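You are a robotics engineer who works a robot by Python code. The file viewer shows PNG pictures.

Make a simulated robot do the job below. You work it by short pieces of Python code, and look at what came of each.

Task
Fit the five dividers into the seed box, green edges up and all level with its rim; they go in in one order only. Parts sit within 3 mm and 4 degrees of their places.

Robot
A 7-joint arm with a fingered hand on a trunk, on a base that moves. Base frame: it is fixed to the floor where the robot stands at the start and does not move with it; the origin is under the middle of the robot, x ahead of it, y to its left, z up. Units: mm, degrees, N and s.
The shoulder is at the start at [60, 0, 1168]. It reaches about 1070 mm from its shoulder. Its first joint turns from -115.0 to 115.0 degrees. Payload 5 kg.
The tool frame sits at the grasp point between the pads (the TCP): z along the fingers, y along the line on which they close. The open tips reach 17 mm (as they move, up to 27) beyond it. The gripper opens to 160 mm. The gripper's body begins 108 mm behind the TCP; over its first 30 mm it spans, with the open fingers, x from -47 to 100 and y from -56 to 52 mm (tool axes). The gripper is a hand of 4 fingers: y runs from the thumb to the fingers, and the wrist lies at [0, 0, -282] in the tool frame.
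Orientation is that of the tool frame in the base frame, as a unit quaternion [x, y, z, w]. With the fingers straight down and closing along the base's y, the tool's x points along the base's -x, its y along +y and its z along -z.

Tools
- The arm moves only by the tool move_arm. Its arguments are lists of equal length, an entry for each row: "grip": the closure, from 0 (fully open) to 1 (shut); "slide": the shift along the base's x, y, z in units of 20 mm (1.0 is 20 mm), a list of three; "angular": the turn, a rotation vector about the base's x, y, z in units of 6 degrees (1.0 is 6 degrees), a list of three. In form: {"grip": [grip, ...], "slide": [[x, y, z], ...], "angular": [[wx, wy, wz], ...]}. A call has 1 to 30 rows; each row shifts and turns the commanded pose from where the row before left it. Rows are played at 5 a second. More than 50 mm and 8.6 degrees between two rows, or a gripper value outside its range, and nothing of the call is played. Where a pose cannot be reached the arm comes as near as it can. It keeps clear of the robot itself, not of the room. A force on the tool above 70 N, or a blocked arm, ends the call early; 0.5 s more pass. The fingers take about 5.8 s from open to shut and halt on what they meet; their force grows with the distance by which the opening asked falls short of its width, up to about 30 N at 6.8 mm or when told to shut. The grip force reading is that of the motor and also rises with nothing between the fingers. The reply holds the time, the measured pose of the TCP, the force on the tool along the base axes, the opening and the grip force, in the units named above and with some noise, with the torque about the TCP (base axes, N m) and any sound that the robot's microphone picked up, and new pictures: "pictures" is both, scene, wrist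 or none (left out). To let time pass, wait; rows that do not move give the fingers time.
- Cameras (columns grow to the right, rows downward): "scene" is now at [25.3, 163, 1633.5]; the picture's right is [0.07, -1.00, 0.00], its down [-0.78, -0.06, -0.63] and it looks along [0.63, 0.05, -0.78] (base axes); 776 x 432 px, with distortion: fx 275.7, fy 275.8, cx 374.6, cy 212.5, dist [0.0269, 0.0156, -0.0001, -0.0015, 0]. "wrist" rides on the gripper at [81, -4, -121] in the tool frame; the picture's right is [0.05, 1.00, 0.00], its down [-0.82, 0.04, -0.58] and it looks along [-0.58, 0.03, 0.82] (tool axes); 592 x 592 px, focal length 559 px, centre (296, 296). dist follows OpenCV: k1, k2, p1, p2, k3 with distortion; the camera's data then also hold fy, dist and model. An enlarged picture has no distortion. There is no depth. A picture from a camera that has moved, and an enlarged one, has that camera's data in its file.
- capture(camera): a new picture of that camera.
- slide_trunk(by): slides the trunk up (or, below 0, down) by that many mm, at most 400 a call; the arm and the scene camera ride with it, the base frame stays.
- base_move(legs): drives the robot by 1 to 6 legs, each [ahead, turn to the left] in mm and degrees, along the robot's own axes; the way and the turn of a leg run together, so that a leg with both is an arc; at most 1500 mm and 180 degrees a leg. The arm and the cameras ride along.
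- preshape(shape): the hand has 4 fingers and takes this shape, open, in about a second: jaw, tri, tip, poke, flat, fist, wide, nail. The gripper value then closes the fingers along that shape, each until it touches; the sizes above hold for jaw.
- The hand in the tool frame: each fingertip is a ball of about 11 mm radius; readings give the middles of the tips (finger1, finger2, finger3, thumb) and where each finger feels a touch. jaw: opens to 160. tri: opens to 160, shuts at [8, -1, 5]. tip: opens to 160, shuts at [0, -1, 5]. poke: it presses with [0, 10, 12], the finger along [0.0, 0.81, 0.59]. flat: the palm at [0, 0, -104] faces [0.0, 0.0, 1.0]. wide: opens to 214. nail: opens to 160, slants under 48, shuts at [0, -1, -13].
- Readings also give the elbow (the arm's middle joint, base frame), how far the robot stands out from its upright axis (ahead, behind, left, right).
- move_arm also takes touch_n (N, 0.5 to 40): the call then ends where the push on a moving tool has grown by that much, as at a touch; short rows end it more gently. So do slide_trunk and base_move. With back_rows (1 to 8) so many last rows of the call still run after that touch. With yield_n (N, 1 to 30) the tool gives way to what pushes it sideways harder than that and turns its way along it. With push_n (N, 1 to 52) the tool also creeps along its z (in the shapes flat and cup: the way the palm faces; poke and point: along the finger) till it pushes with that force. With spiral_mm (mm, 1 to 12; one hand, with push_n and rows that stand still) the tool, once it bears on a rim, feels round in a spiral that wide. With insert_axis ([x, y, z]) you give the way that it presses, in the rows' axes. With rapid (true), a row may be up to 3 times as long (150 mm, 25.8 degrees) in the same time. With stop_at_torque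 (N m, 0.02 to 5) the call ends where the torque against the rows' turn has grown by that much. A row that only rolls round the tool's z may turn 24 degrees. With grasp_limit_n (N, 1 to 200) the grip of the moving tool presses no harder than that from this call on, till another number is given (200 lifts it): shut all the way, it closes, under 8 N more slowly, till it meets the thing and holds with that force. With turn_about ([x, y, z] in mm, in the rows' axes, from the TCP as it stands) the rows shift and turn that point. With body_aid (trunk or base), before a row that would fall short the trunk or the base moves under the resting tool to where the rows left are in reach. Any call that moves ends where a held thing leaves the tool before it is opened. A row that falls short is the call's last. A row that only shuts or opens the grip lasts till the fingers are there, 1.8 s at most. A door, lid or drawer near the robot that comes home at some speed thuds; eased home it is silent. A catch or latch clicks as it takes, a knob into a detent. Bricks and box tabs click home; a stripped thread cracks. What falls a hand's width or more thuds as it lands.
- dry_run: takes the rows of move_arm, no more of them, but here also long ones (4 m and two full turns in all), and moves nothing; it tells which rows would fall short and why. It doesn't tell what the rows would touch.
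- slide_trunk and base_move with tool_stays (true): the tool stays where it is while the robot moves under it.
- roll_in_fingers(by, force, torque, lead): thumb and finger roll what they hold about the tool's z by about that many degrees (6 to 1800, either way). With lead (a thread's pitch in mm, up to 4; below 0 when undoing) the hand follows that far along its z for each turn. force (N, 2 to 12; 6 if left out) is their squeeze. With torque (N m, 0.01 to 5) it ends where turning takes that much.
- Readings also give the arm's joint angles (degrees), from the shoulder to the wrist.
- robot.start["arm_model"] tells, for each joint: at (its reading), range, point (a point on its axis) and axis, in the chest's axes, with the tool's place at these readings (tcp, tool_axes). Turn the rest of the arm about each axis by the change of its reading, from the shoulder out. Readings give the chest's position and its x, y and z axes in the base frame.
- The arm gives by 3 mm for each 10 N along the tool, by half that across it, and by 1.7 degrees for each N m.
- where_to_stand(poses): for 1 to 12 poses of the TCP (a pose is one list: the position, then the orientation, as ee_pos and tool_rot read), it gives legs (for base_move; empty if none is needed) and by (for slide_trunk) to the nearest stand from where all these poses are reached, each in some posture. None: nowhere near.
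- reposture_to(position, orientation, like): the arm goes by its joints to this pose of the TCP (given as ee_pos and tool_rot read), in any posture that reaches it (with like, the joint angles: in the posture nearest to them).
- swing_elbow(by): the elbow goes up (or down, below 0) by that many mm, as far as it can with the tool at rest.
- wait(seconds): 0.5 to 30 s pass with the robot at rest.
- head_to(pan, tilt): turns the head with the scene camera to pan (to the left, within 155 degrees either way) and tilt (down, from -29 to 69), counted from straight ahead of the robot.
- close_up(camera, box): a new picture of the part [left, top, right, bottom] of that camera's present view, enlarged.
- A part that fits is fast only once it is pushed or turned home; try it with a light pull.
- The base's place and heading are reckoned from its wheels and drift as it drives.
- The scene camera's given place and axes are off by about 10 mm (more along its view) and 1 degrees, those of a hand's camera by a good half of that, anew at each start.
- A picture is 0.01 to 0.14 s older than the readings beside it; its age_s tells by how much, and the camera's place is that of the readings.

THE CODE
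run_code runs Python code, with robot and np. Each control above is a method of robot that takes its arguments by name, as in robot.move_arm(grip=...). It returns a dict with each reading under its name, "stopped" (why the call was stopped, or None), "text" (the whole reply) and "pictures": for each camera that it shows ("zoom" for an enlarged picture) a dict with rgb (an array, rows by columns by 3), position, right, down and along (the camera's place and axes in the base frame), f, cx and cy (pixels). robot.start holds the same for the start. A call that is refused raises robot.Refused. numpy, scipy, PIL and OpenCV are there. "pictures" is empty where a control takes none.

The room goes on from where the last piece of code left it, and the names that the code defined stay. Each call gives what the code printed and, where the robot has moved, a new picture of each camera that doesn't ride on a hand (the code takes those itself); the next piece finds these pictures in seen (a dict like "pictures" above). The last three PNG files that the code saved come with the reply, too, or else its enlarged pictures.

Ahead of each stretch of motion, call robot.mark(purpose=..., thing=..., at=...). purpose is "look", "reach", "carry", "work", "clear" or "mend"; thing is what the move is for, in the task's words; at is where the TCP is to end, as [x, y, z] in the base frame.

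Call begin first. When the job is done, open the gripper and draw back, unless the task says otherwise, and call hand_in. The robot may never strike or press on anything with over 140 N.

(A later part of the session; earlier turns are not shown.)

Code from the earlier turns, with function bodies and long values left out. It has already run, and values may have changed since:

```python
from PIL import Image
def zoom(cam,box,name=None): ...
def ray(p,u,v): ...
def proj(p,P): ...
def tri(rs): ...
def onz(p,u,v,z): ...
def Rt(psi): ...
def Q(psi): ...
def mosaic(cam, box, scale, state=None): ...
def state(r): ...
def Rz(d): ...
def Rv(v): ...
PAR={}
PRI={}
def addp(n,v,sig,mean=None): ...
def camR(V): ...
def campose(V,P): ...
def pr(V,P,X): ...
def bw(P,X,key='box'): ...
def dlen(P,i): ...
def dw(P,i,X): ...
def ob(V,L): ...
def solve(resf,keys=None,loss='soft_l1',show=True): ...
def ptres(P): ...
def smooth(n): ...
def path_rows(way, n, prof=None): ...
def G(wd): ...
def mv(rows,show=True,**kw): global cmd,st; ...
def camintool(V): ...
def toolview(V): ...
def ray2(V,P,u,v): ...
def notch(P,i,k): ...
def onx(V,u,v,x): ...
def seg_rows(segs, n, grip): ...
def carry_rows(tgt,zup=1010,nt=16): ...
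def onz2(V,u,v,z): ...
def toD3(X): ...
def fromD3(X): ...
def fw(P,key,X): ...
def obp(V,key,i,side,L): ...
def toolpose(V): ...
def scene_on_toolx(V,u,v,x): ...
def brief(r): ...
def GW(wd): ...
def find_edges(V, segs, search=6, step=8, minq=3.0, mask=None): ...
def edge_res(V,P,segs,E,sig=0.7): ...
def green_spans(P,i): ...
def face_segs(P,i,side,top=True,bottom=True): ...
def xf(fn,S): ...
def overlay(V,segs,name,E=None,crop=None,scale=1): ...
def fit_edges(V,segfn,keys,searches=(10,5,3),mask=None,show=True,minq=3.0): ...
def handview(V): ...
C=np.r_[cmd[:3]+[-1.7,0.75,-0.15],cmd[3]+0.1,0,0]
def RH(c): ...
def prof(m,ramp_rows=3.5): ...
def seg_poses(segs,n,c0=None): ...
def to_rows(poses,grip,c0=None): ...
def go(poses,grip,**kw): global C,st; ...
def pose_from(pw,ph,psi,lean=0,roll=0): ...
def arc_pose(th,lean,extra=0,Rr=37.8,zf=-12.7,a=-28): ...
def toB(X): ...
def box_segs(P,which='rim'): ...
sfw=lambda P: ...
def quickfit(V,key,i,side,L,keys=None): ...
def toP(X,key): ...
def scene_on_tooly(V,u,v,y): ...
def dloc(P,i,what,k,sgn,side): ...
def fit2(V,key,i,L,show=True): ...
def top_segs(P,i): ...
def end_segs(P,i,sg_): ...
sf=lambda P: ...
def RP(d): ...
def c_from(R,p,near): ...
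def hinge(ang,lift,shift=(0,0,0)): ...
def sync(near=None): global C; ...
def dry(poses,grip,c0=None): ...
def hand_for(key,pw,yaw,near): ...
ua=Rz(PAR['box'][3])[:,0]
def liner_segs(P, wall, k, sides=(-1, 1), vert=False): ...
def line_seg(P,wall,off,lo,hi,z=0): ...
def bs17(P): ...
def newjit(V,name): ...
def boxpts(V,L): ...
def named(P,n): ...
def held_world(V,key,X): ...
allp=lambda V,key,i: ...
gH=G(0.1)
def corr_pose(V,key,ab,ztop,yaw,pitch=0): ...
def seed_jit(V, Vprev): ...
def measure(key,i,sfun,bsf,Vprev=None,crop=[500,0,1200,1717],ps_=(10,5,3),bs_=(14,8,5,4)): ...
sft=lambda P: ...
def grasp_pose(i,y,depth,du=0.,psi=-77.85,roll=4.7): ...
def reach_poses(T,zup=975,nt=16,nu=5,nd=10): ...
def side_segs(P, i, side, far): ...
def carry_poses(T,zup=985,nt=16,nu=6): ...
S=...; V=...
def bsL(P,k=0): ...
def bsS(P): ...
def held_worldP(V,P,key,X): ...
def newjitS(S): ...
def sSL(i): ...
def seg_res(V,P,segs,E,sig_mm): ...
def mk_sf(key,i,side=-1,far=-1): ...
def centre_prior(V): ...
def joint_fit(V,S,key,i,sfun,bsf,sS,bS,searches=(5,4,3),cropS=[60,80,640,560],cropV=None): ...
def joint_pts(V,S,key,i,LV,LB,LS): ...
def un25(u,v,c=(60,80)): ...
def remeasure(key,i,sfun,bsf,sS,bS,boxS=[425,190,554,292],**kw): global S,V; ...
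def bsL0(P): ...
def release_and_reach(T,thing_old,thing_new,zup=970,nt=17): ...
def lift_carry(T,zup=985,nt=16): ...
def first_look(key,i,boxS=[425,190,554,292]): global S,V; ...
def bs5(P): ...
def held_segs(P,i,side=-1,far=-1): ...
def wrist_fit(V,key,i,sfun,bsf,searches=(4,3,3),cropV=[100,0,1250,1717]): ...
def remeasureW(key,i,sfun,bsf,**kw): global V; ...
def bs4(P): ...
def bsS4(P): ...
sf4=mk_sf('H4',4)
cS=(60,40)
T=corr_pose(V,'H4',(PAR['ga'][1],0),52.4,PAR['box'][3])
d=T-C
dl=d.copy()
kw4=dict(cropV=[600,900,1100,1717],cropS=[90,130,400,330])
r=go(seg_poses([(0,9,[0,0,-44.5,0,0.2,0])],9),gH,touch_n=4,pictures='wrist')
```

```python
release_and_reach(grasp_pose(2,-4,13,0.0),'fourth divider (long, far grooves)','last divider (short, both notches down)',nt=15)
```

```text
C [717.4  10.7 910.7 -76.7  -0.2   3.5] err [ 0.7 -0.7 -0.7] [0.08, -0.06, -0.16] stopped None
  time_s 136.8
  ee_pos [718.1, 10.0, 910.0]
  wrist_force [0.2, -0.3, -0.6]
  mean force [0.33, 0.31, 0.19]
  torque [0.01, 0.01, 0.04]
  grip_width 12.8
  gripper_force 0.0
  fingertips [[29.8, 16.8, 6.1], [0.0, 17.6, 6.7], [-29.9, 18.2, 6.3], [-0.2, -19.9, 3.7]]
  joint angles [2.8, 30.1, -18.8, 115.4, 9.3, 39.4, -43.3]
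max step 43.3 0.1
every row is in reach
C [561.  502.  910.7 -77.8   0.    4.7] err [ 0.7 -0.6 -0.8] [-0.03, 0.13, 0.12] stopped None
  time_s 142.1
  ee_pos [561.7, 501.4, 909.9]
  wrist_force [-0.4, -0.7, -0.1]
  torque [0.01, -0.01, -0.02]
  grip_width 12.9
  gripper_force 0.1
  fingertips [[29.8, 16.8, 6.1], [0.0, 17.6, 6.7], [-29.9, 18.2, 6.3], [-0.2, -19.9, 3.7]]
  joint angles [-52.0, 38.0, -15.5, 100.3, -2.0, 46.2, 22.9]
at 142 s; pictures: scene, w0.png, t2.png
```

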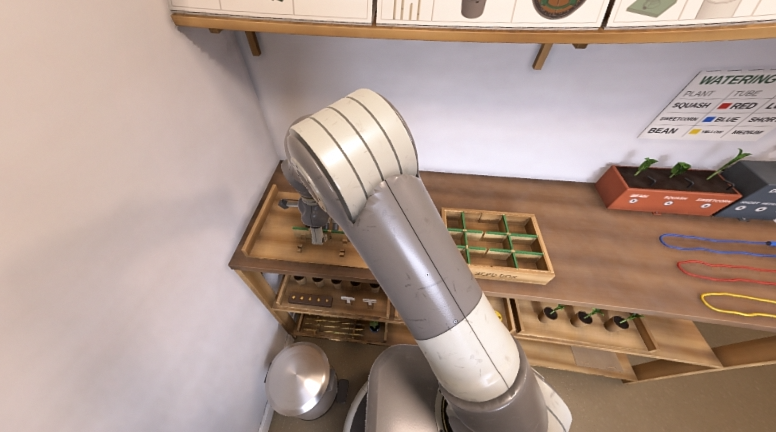

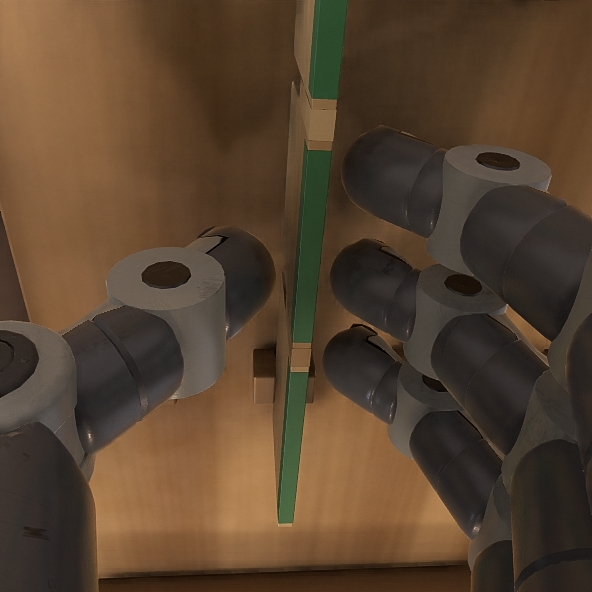

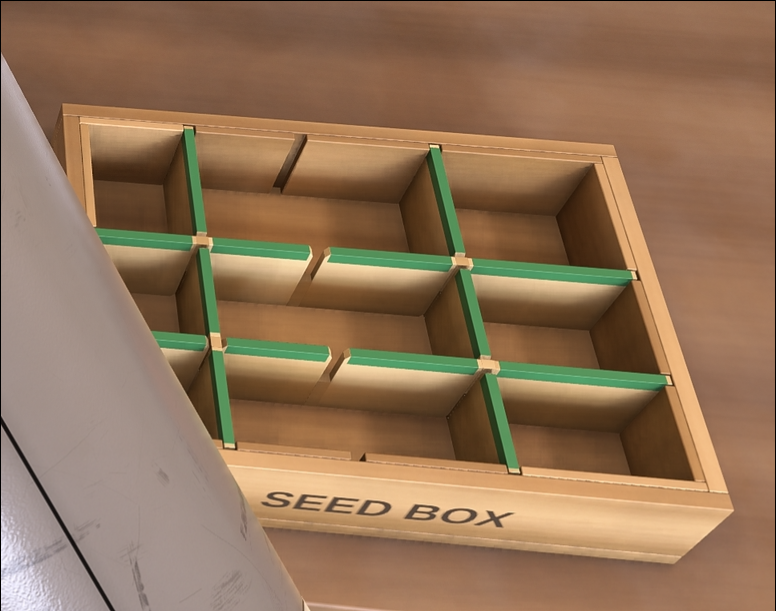

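```python
r=go([C,C],[G(3.3),gH],grasp_limit_n=5)
addp('H2',[-5,0.1,9,89.8,4.2,0.2],np.array([3,3,3,3,2,2.]))
T=hand_for('H2',bw(PAR,[1.0,PAR['gb'][1]+2.0,58.5])[0],PAR['box'][3]+90.3,12);print(T)
robot.mark(purpose='carry',thing='last divider (short, both notches down)',at=(T[:3]-[0,0,40]).tolist())
ps=lift_carry(T,nt=15)
if all(t is not None for t in r.get('touch',[None])) and 3.5<r['gripper_force']<7 and dry(ps,gH):
    r=go(ps,gH);first_look('H2',2)
```

```text
C [561.  502.  910.7 -77.8   0.    4.7] err [ 0.6 -0.5 -0.6] [0.13, 0.15, 0.12] stopped None
  time_s 143.8
  ee_pos [561.6, 501.5, 910.1]
  wrist_force [-0.1, -0.2, -0.4]
  mean force [0.14, -0.04, -0.1]
  torque [0.02, 0.0, -0.01]
  grip_width 4.6
  gripper_force 4.9
  fingertips [[29.5, 11.2, 6.4], [-0.3, 11.5, 5.5], [-30.8, 11.9, 6.2], [0.2, -14.1, 4.5]]
  touch [[29.2, 1.6, 4.8], [0.3, 2.4, 4.9], [-29.5, 2.0, 4.2], [-0.6, -1.9, 4.9]]
  joint angles [-52.0, 37.9, -15.5, 100.3, -2.0, 46.2, 22.9]
[696.5  22.2 968.9  13.1   0.2   4.2]
max step 41.9 7.6
every row is in reach
C [696.5  22.2 968.9  13.1   0.2   4.2] err [-0.1 -2.2 -0.7] [-0.07, -0.03, -0.31] stopped None
  time_s 148.9
  ee_pos [696.4, 20.0, 968.2]
  wrist_force [-0.1, -0.7, -0.5]
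  torque [-0.04, -0.01, 0.01]
  grip_width 4.8
  gripper_force 5.7
  fingertips [[29.9, 12.2, 5.7], [0.4, 10.9, 6.4], [-30.8, 11.9, 6.2], [0.3, -14.7, 2.2]]
  touch [[29.9, 2.5, 3.7], [-0.2, 2.2, 5.0], [-30.4, 2.1, 5.4], [-0.1, -2.4, 5.3]]
  joint angles [13.4, 22.8, -6.8, 114.1, -4.3, 52.1, -128.2]
at 149 s; pictures: scene, t.png, t2.png
```

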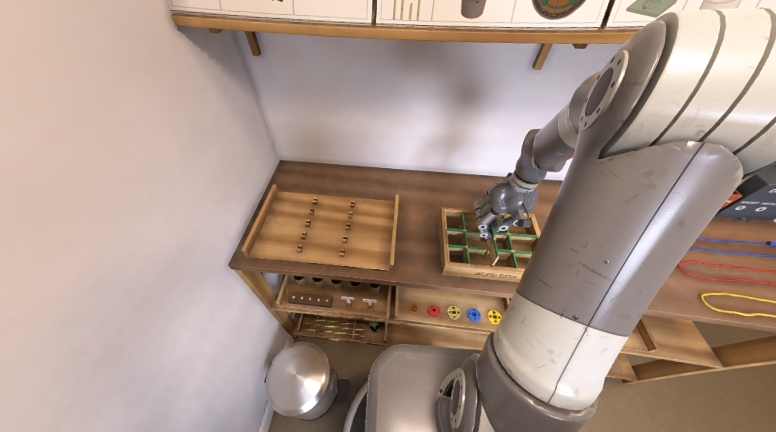

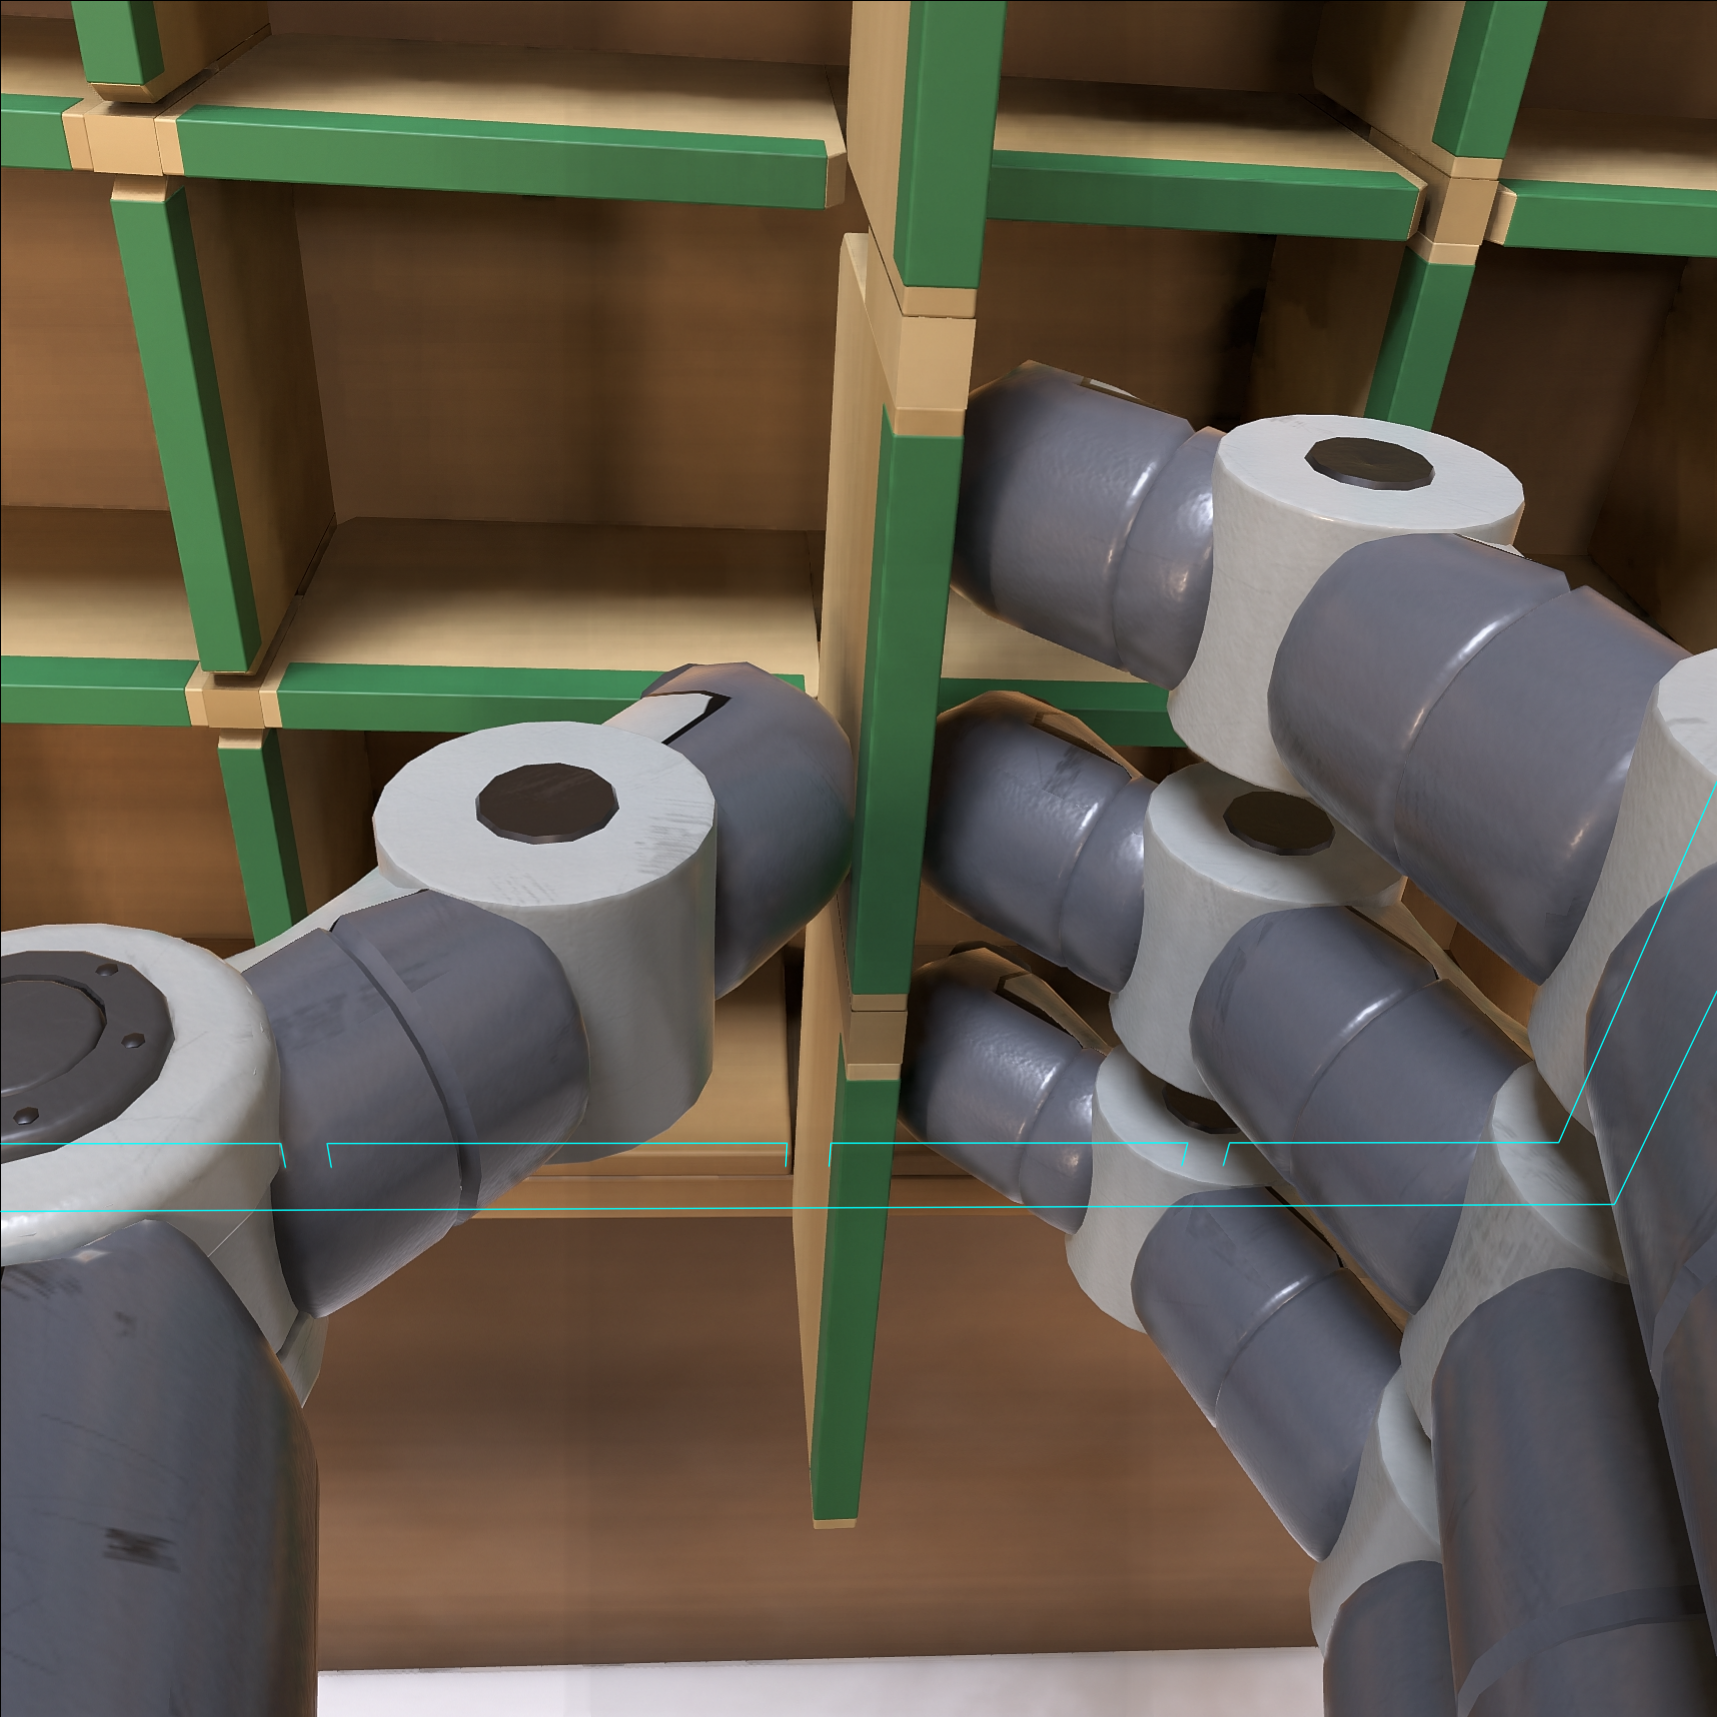

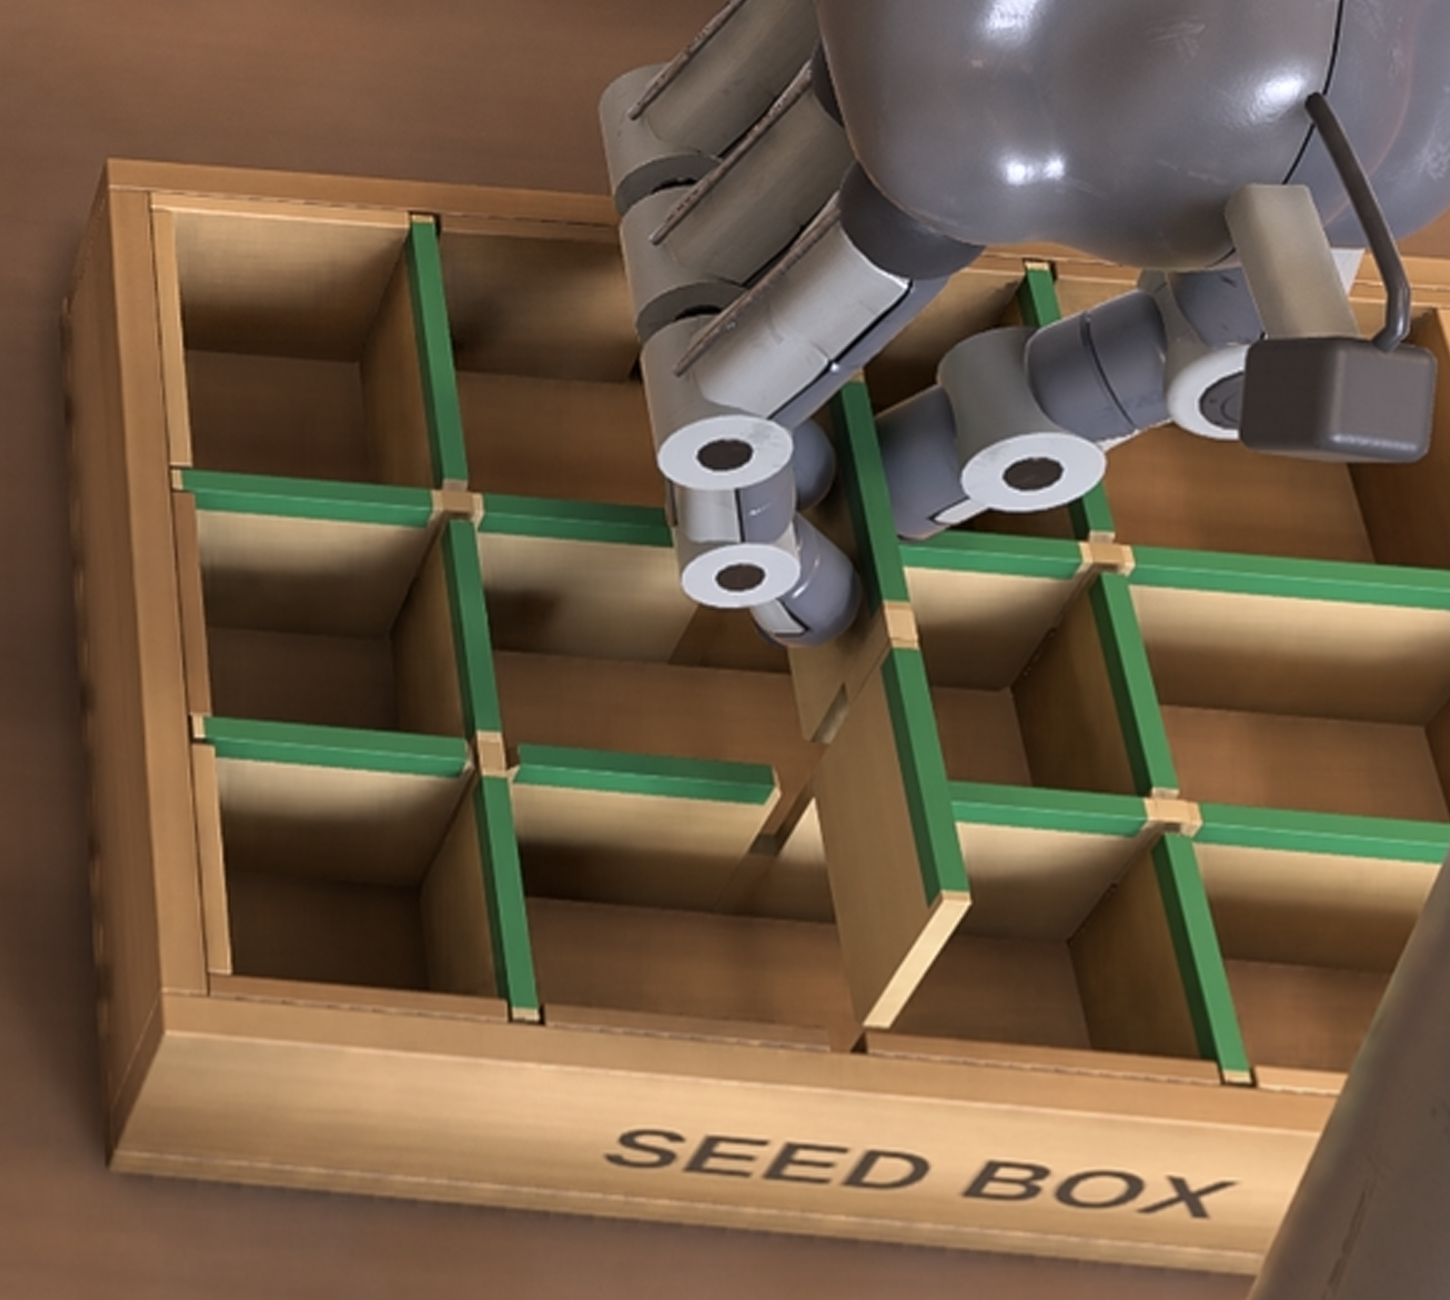

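```python
yb=PAR['box'][3]
PL={1:([PAR['ga'][0],0],yb),4:([PAR['ga'][1],0],yb),3:([0,PAR['gb'][2]],yb+90),5:([0,PAR['gb'][0]],yb-90),2:([0,PAR['gb'][1]],yb+90)}
for i,(ab,yw) in PL.items(): addp('B%d'%i,list(bw(PAR,[*ab,0])[0])+[yw,0,0],np.array([.6,.6,.3,.3,1,.05]))
def green_segs(P,i,side,ranges):
    x=side*P['th'][0]/2;gd=P['gd'][0];S_=[]
    for a,b in green_spans(P,i):
        for lo,hi in ranges:
            a2,b2=max(a,lo),min(b,hi)
            if b2-a2>2:
                S_+=[[[-x,a2,0],[-x,b2,0]],[[x,a2,-gd],[x,b2,-gd]]]
                if a>lo: S_+=[[[-x,a,0],[x,a,0]]]
                if b<hi: S_+=[[[-x,b,0],[x,b,0]]]
    return np.array(S_)
def placed(P,spec): return np.vstack([xf(lambda X:fw(P,'B%d'%i,X),green_segs(P,i,sd,rg)) for i,sd,rg in spec])
def bs2(P):
    S_=line_seg(P,'F','o',-28,13)+line_seg(P,'F','o',36,50)+line_seg(P,'F','i',-20,13)+line_seg(P,'F','i',36,42)+line_seg(P,'F','l',-4,13)+liner_segs(P,'F',1,(-1,),True)
    return np.vstack([xf(lambda X:bw(P,X),np.array(S_)),placed(P,[(1,-1,[(-65,16),(34,100)]),(4,-1,[(-75,-20)]),(3,1,[(-50,52)]),(5,1,[(-55,-20)])])])
def bsS2(P):
    S_=line_seg(P,'N','o',-60,40)+line_seg(P,'N','o',40,148)+line_seg(P,'F','o',42,148)+line_seg(P,'L','o',-108,108)+line_seg(P,'L','i',-98,-45)+line_seg(P,'L','i',-35,17)+line_seg(P,'L','i',28,98)+line_seg(P,'F','i',42,138)+line_seg(P,'N','i',-60,138)+line_seg(P,'L','l',-93,-46)+line_seg(P,'L','l',-35,17)+line_seg(P,'L','l',28,93)
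    S_+=liner_segs(P,'N',1,(-1,))
    return np.vstack([xf(lambda X:bw(P,X),np.array(S_)),placed(P,[(1,-1,[(-100,-18),(22,132)]),(4,-1,[(-120,-25),(42,132)]),(3,1,[(-10,92)]),(5,-1,[(-92,92)])])])
def sS2(P):
    x=P['th'][0]/2;H=P['Hd'][0]
    return np.vstack([green_segs(P,2,1,[(5,100)]),end_segs(P,2,1),[[[x,48,-H],[x,95,-H]]]])
def fit2all(searches=(5,4,3),keys=['B1','B3','B4','B5']):
    ssf=lambda P: xf(lambda X:held_worldP(V,P,'H2',X),sS2(P))
    items=[(handview(V),sf2,0.08),(V,bs2,0.15),(S,bsS2,0.25),(S,ssf,0.25)]
    for s_ in searches:
        Es=[find_edges(v,f(PAR),(min(s_,4) if j==0 else s_) if v is not S else min(s_,3),step=10 if v is not S else 4) for j,(v,f,_) in enumerate(items)]
        solve(lambda P:np.concatenate([seg_res(v,P,f(P),E,sg_) for (v,f,sg_),E in zip(items,Es)]),['H2',V['jit'],S['jit']]+keys,loss=None,show=False)
sf2=mk_sf('H2',2)
for s_ in (3,2):
    E=find_edges(S,bsS2(PAR),s_,step=4);solve(lambda P:seg_res(S,P,bsS2(P),E,0.3),[S['jit'],'B1','B3','B4','B5'],loss=None,show=False)
joint_pts(V,S,'H2',2,[('g0',0,1,(905,286),(978,289)),('g0',0,-1,(893,434),(963,437)),('g0',1,1,(852,995),(907,996)),('g0',1,-1,(846,1079),(899,1080)),('end',0,-1,(814,1528),(855,1527))],
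 [(('gF',1,-1),(790,1174)),(('P','B1',1,'g0',1,-1,1),(826,208)),(('P','B1',1,'g0',2,1,1),(183,176)),(('P','B1',1,'g0',0,1,1),(1503,246)),(('P','B4',4,'g0',2,1,1),(283,727))],
 [(('end',0,1,-1),un25(971,902,cS)),(('g0',0,1,-1),un25(920,649,cS))])
fit2all((7,5,4))
for i in (1,3,4,5): print(i,toB(PAR['B%d'%i][:3]).round(2).tolist(),(PAR['B%d'%i][3:]-[PL[i][1],0,0]).round(2).tolist())
joint_fit(V,S,'H2',2,sf2,bs2,sS2,bsS2,searches=(3,),cropV=[0,0,1717,1600])
```

```text
pts rms 0.43 [-5.4  0.5  9.1 90.1  3.4 -0. ]
1 [-39.87, -0.07, -0.12] [-0.09, 0.92, 0.01]
3 [-0.0, -51.7, 0.25] [0.16, -1.35, 0.01]
4 [21.81, 0.67, -0.07] [0.11, 0.75, -0.0]
5 [-0.21, 80.45, 0.06] [0.13, -0.59, 0.01]
H2 [-5.42, 0.42, 9.1, 90.23, 4.29, -0.04] +- [0.08, 0.03, 0.15, 0.03, 0.08, 0.07]
j40 [-1.97, -0.92, -1.88, -0.02, -0.18, -0.04] +- [0.14, 0.25, 0.11, 0.07, 0.04, 0.03]
js41 [-0.79, 0.09, -0.09, 0.04, 0.05, -0.08] +- [0.41, 0.47, 0.47, 0.03, 0.03, 0.03]
[(258, 1.57), (686, 0.44), (1169, 0.17), (176, 0.47)]
[[-100.35, 18.87, 7.36], [98.18, 20.29, 8.89], [-100.74, 19.09, 57.36], [97.79, 20.52, 58.89]] [-40.1  22.1] [ 80.3  20.2 -52.1]
at 149 s; pictures: t.png, t2.png
```

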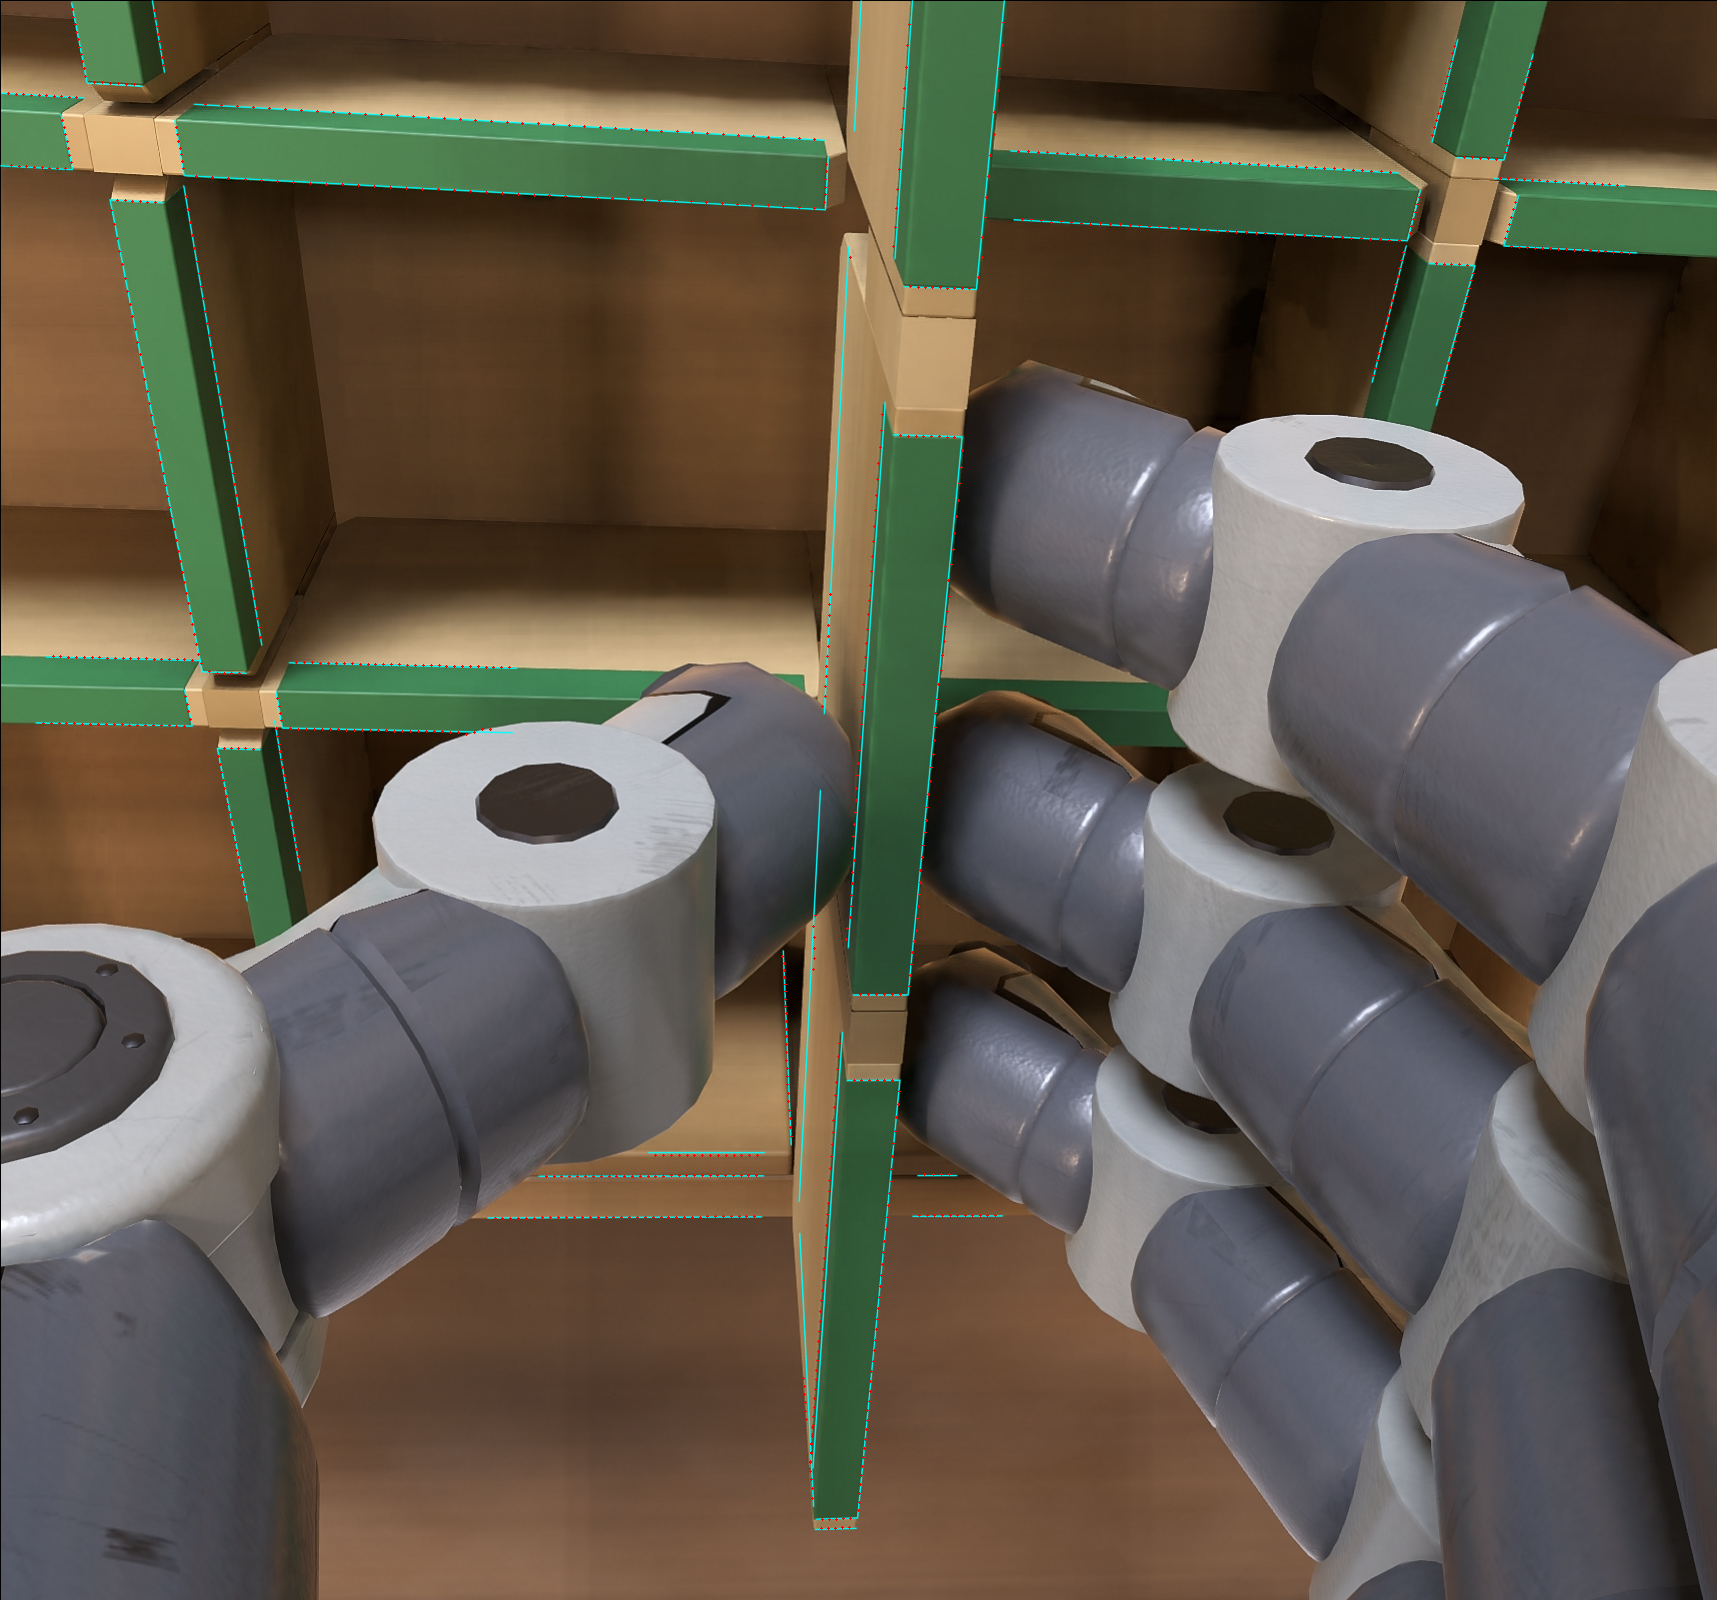

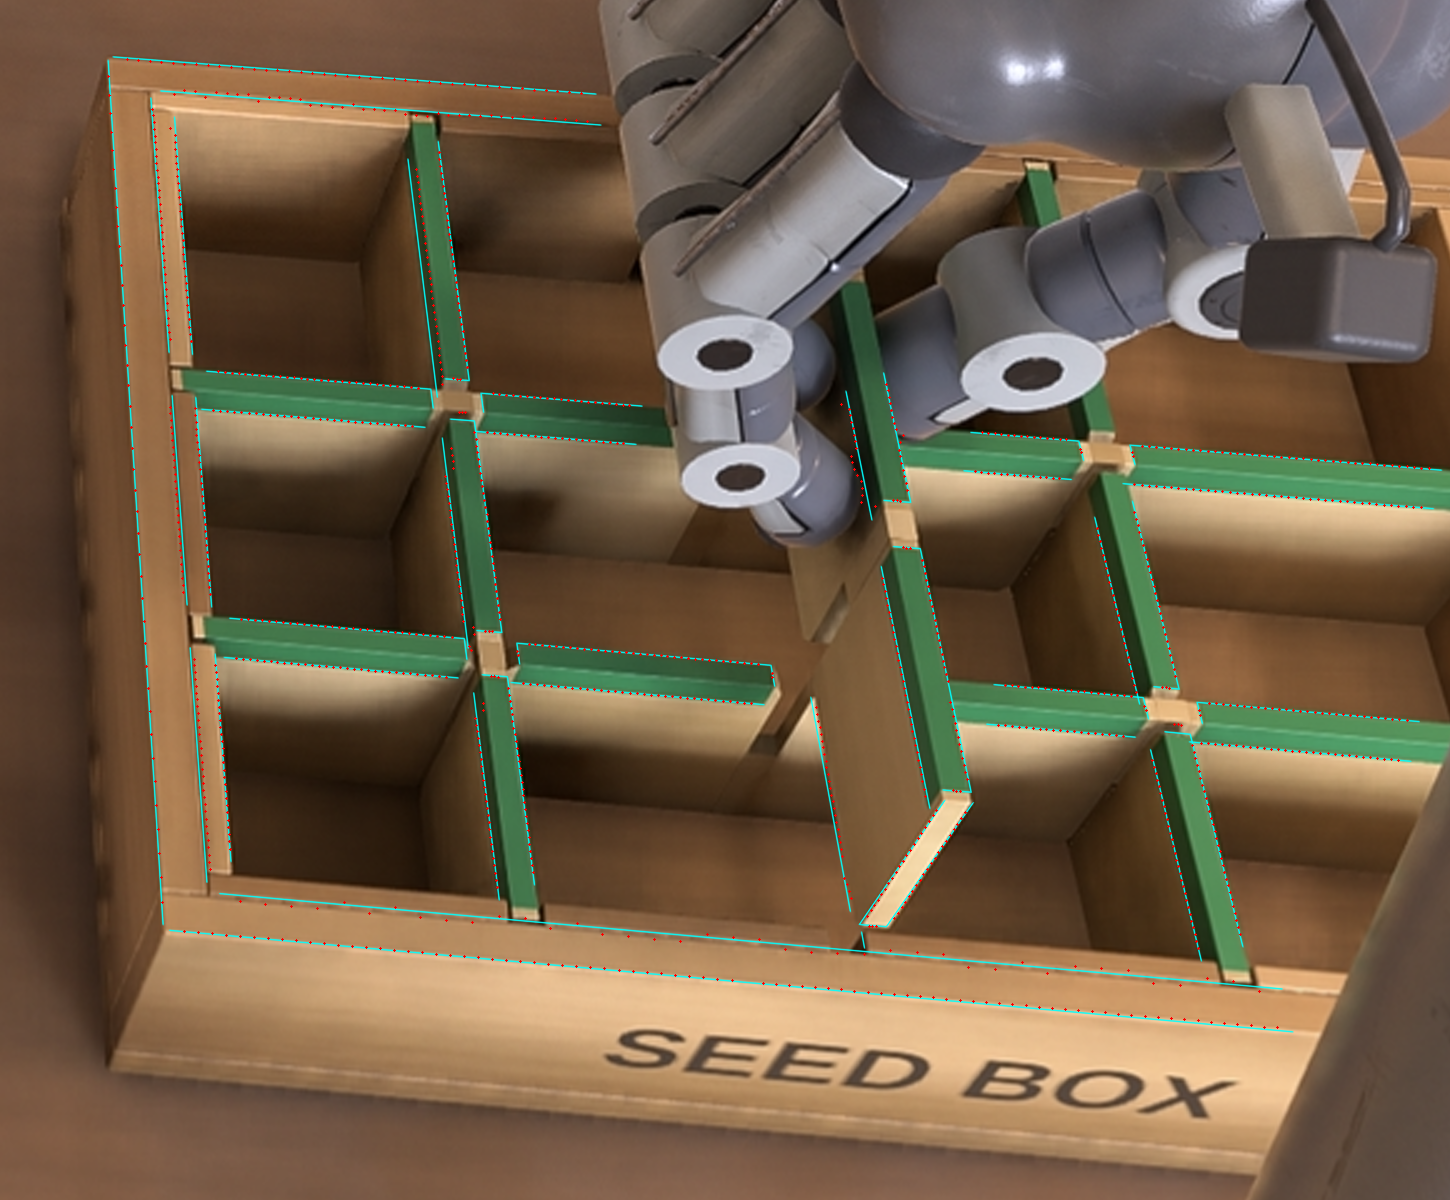

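```python
PAR['H2'][4]=5.25
joint_fit(V,S,'H2',2,sf2,bs2,sS2,bsS2)
print(np.round(PAR['H2'],2).tolist())
```

```text
H2 [-5.35, 0.45, 8.96, 90.15, 5.31, -0.11] +- [0.08, 0.03, 0.14, 0.02, 0.05, 0.06]
j40 [-1.92, -0.98, -1.86, -0.0, -0.16, -0.04] +- [0.14, 0.25, 0.11, 0.07, 0.04, 0.03]
js41 [-0.84, 0.07, -0.15, 0.04, 0.05, -0.07] +- [0.41, 0.47, 0.47, 0.03, 0.03, 0.03]
[(335, 0.92), (686, 0.42), (1169, 0.18), (174, 0.17)]
[[-100.2, 18.15, 7.15], [98.33, 19.28, 8.87], [-100.64, 19.25, 57.13], [97.89, 20.37, 58.85]] [-40.1  22.1] [ 80.3  20.2 -52.1]
[-5.35, 0.45, 8.96, 90.15, 5.31, -0.11]
at 149 s; pictures: t.png, t2.png
```

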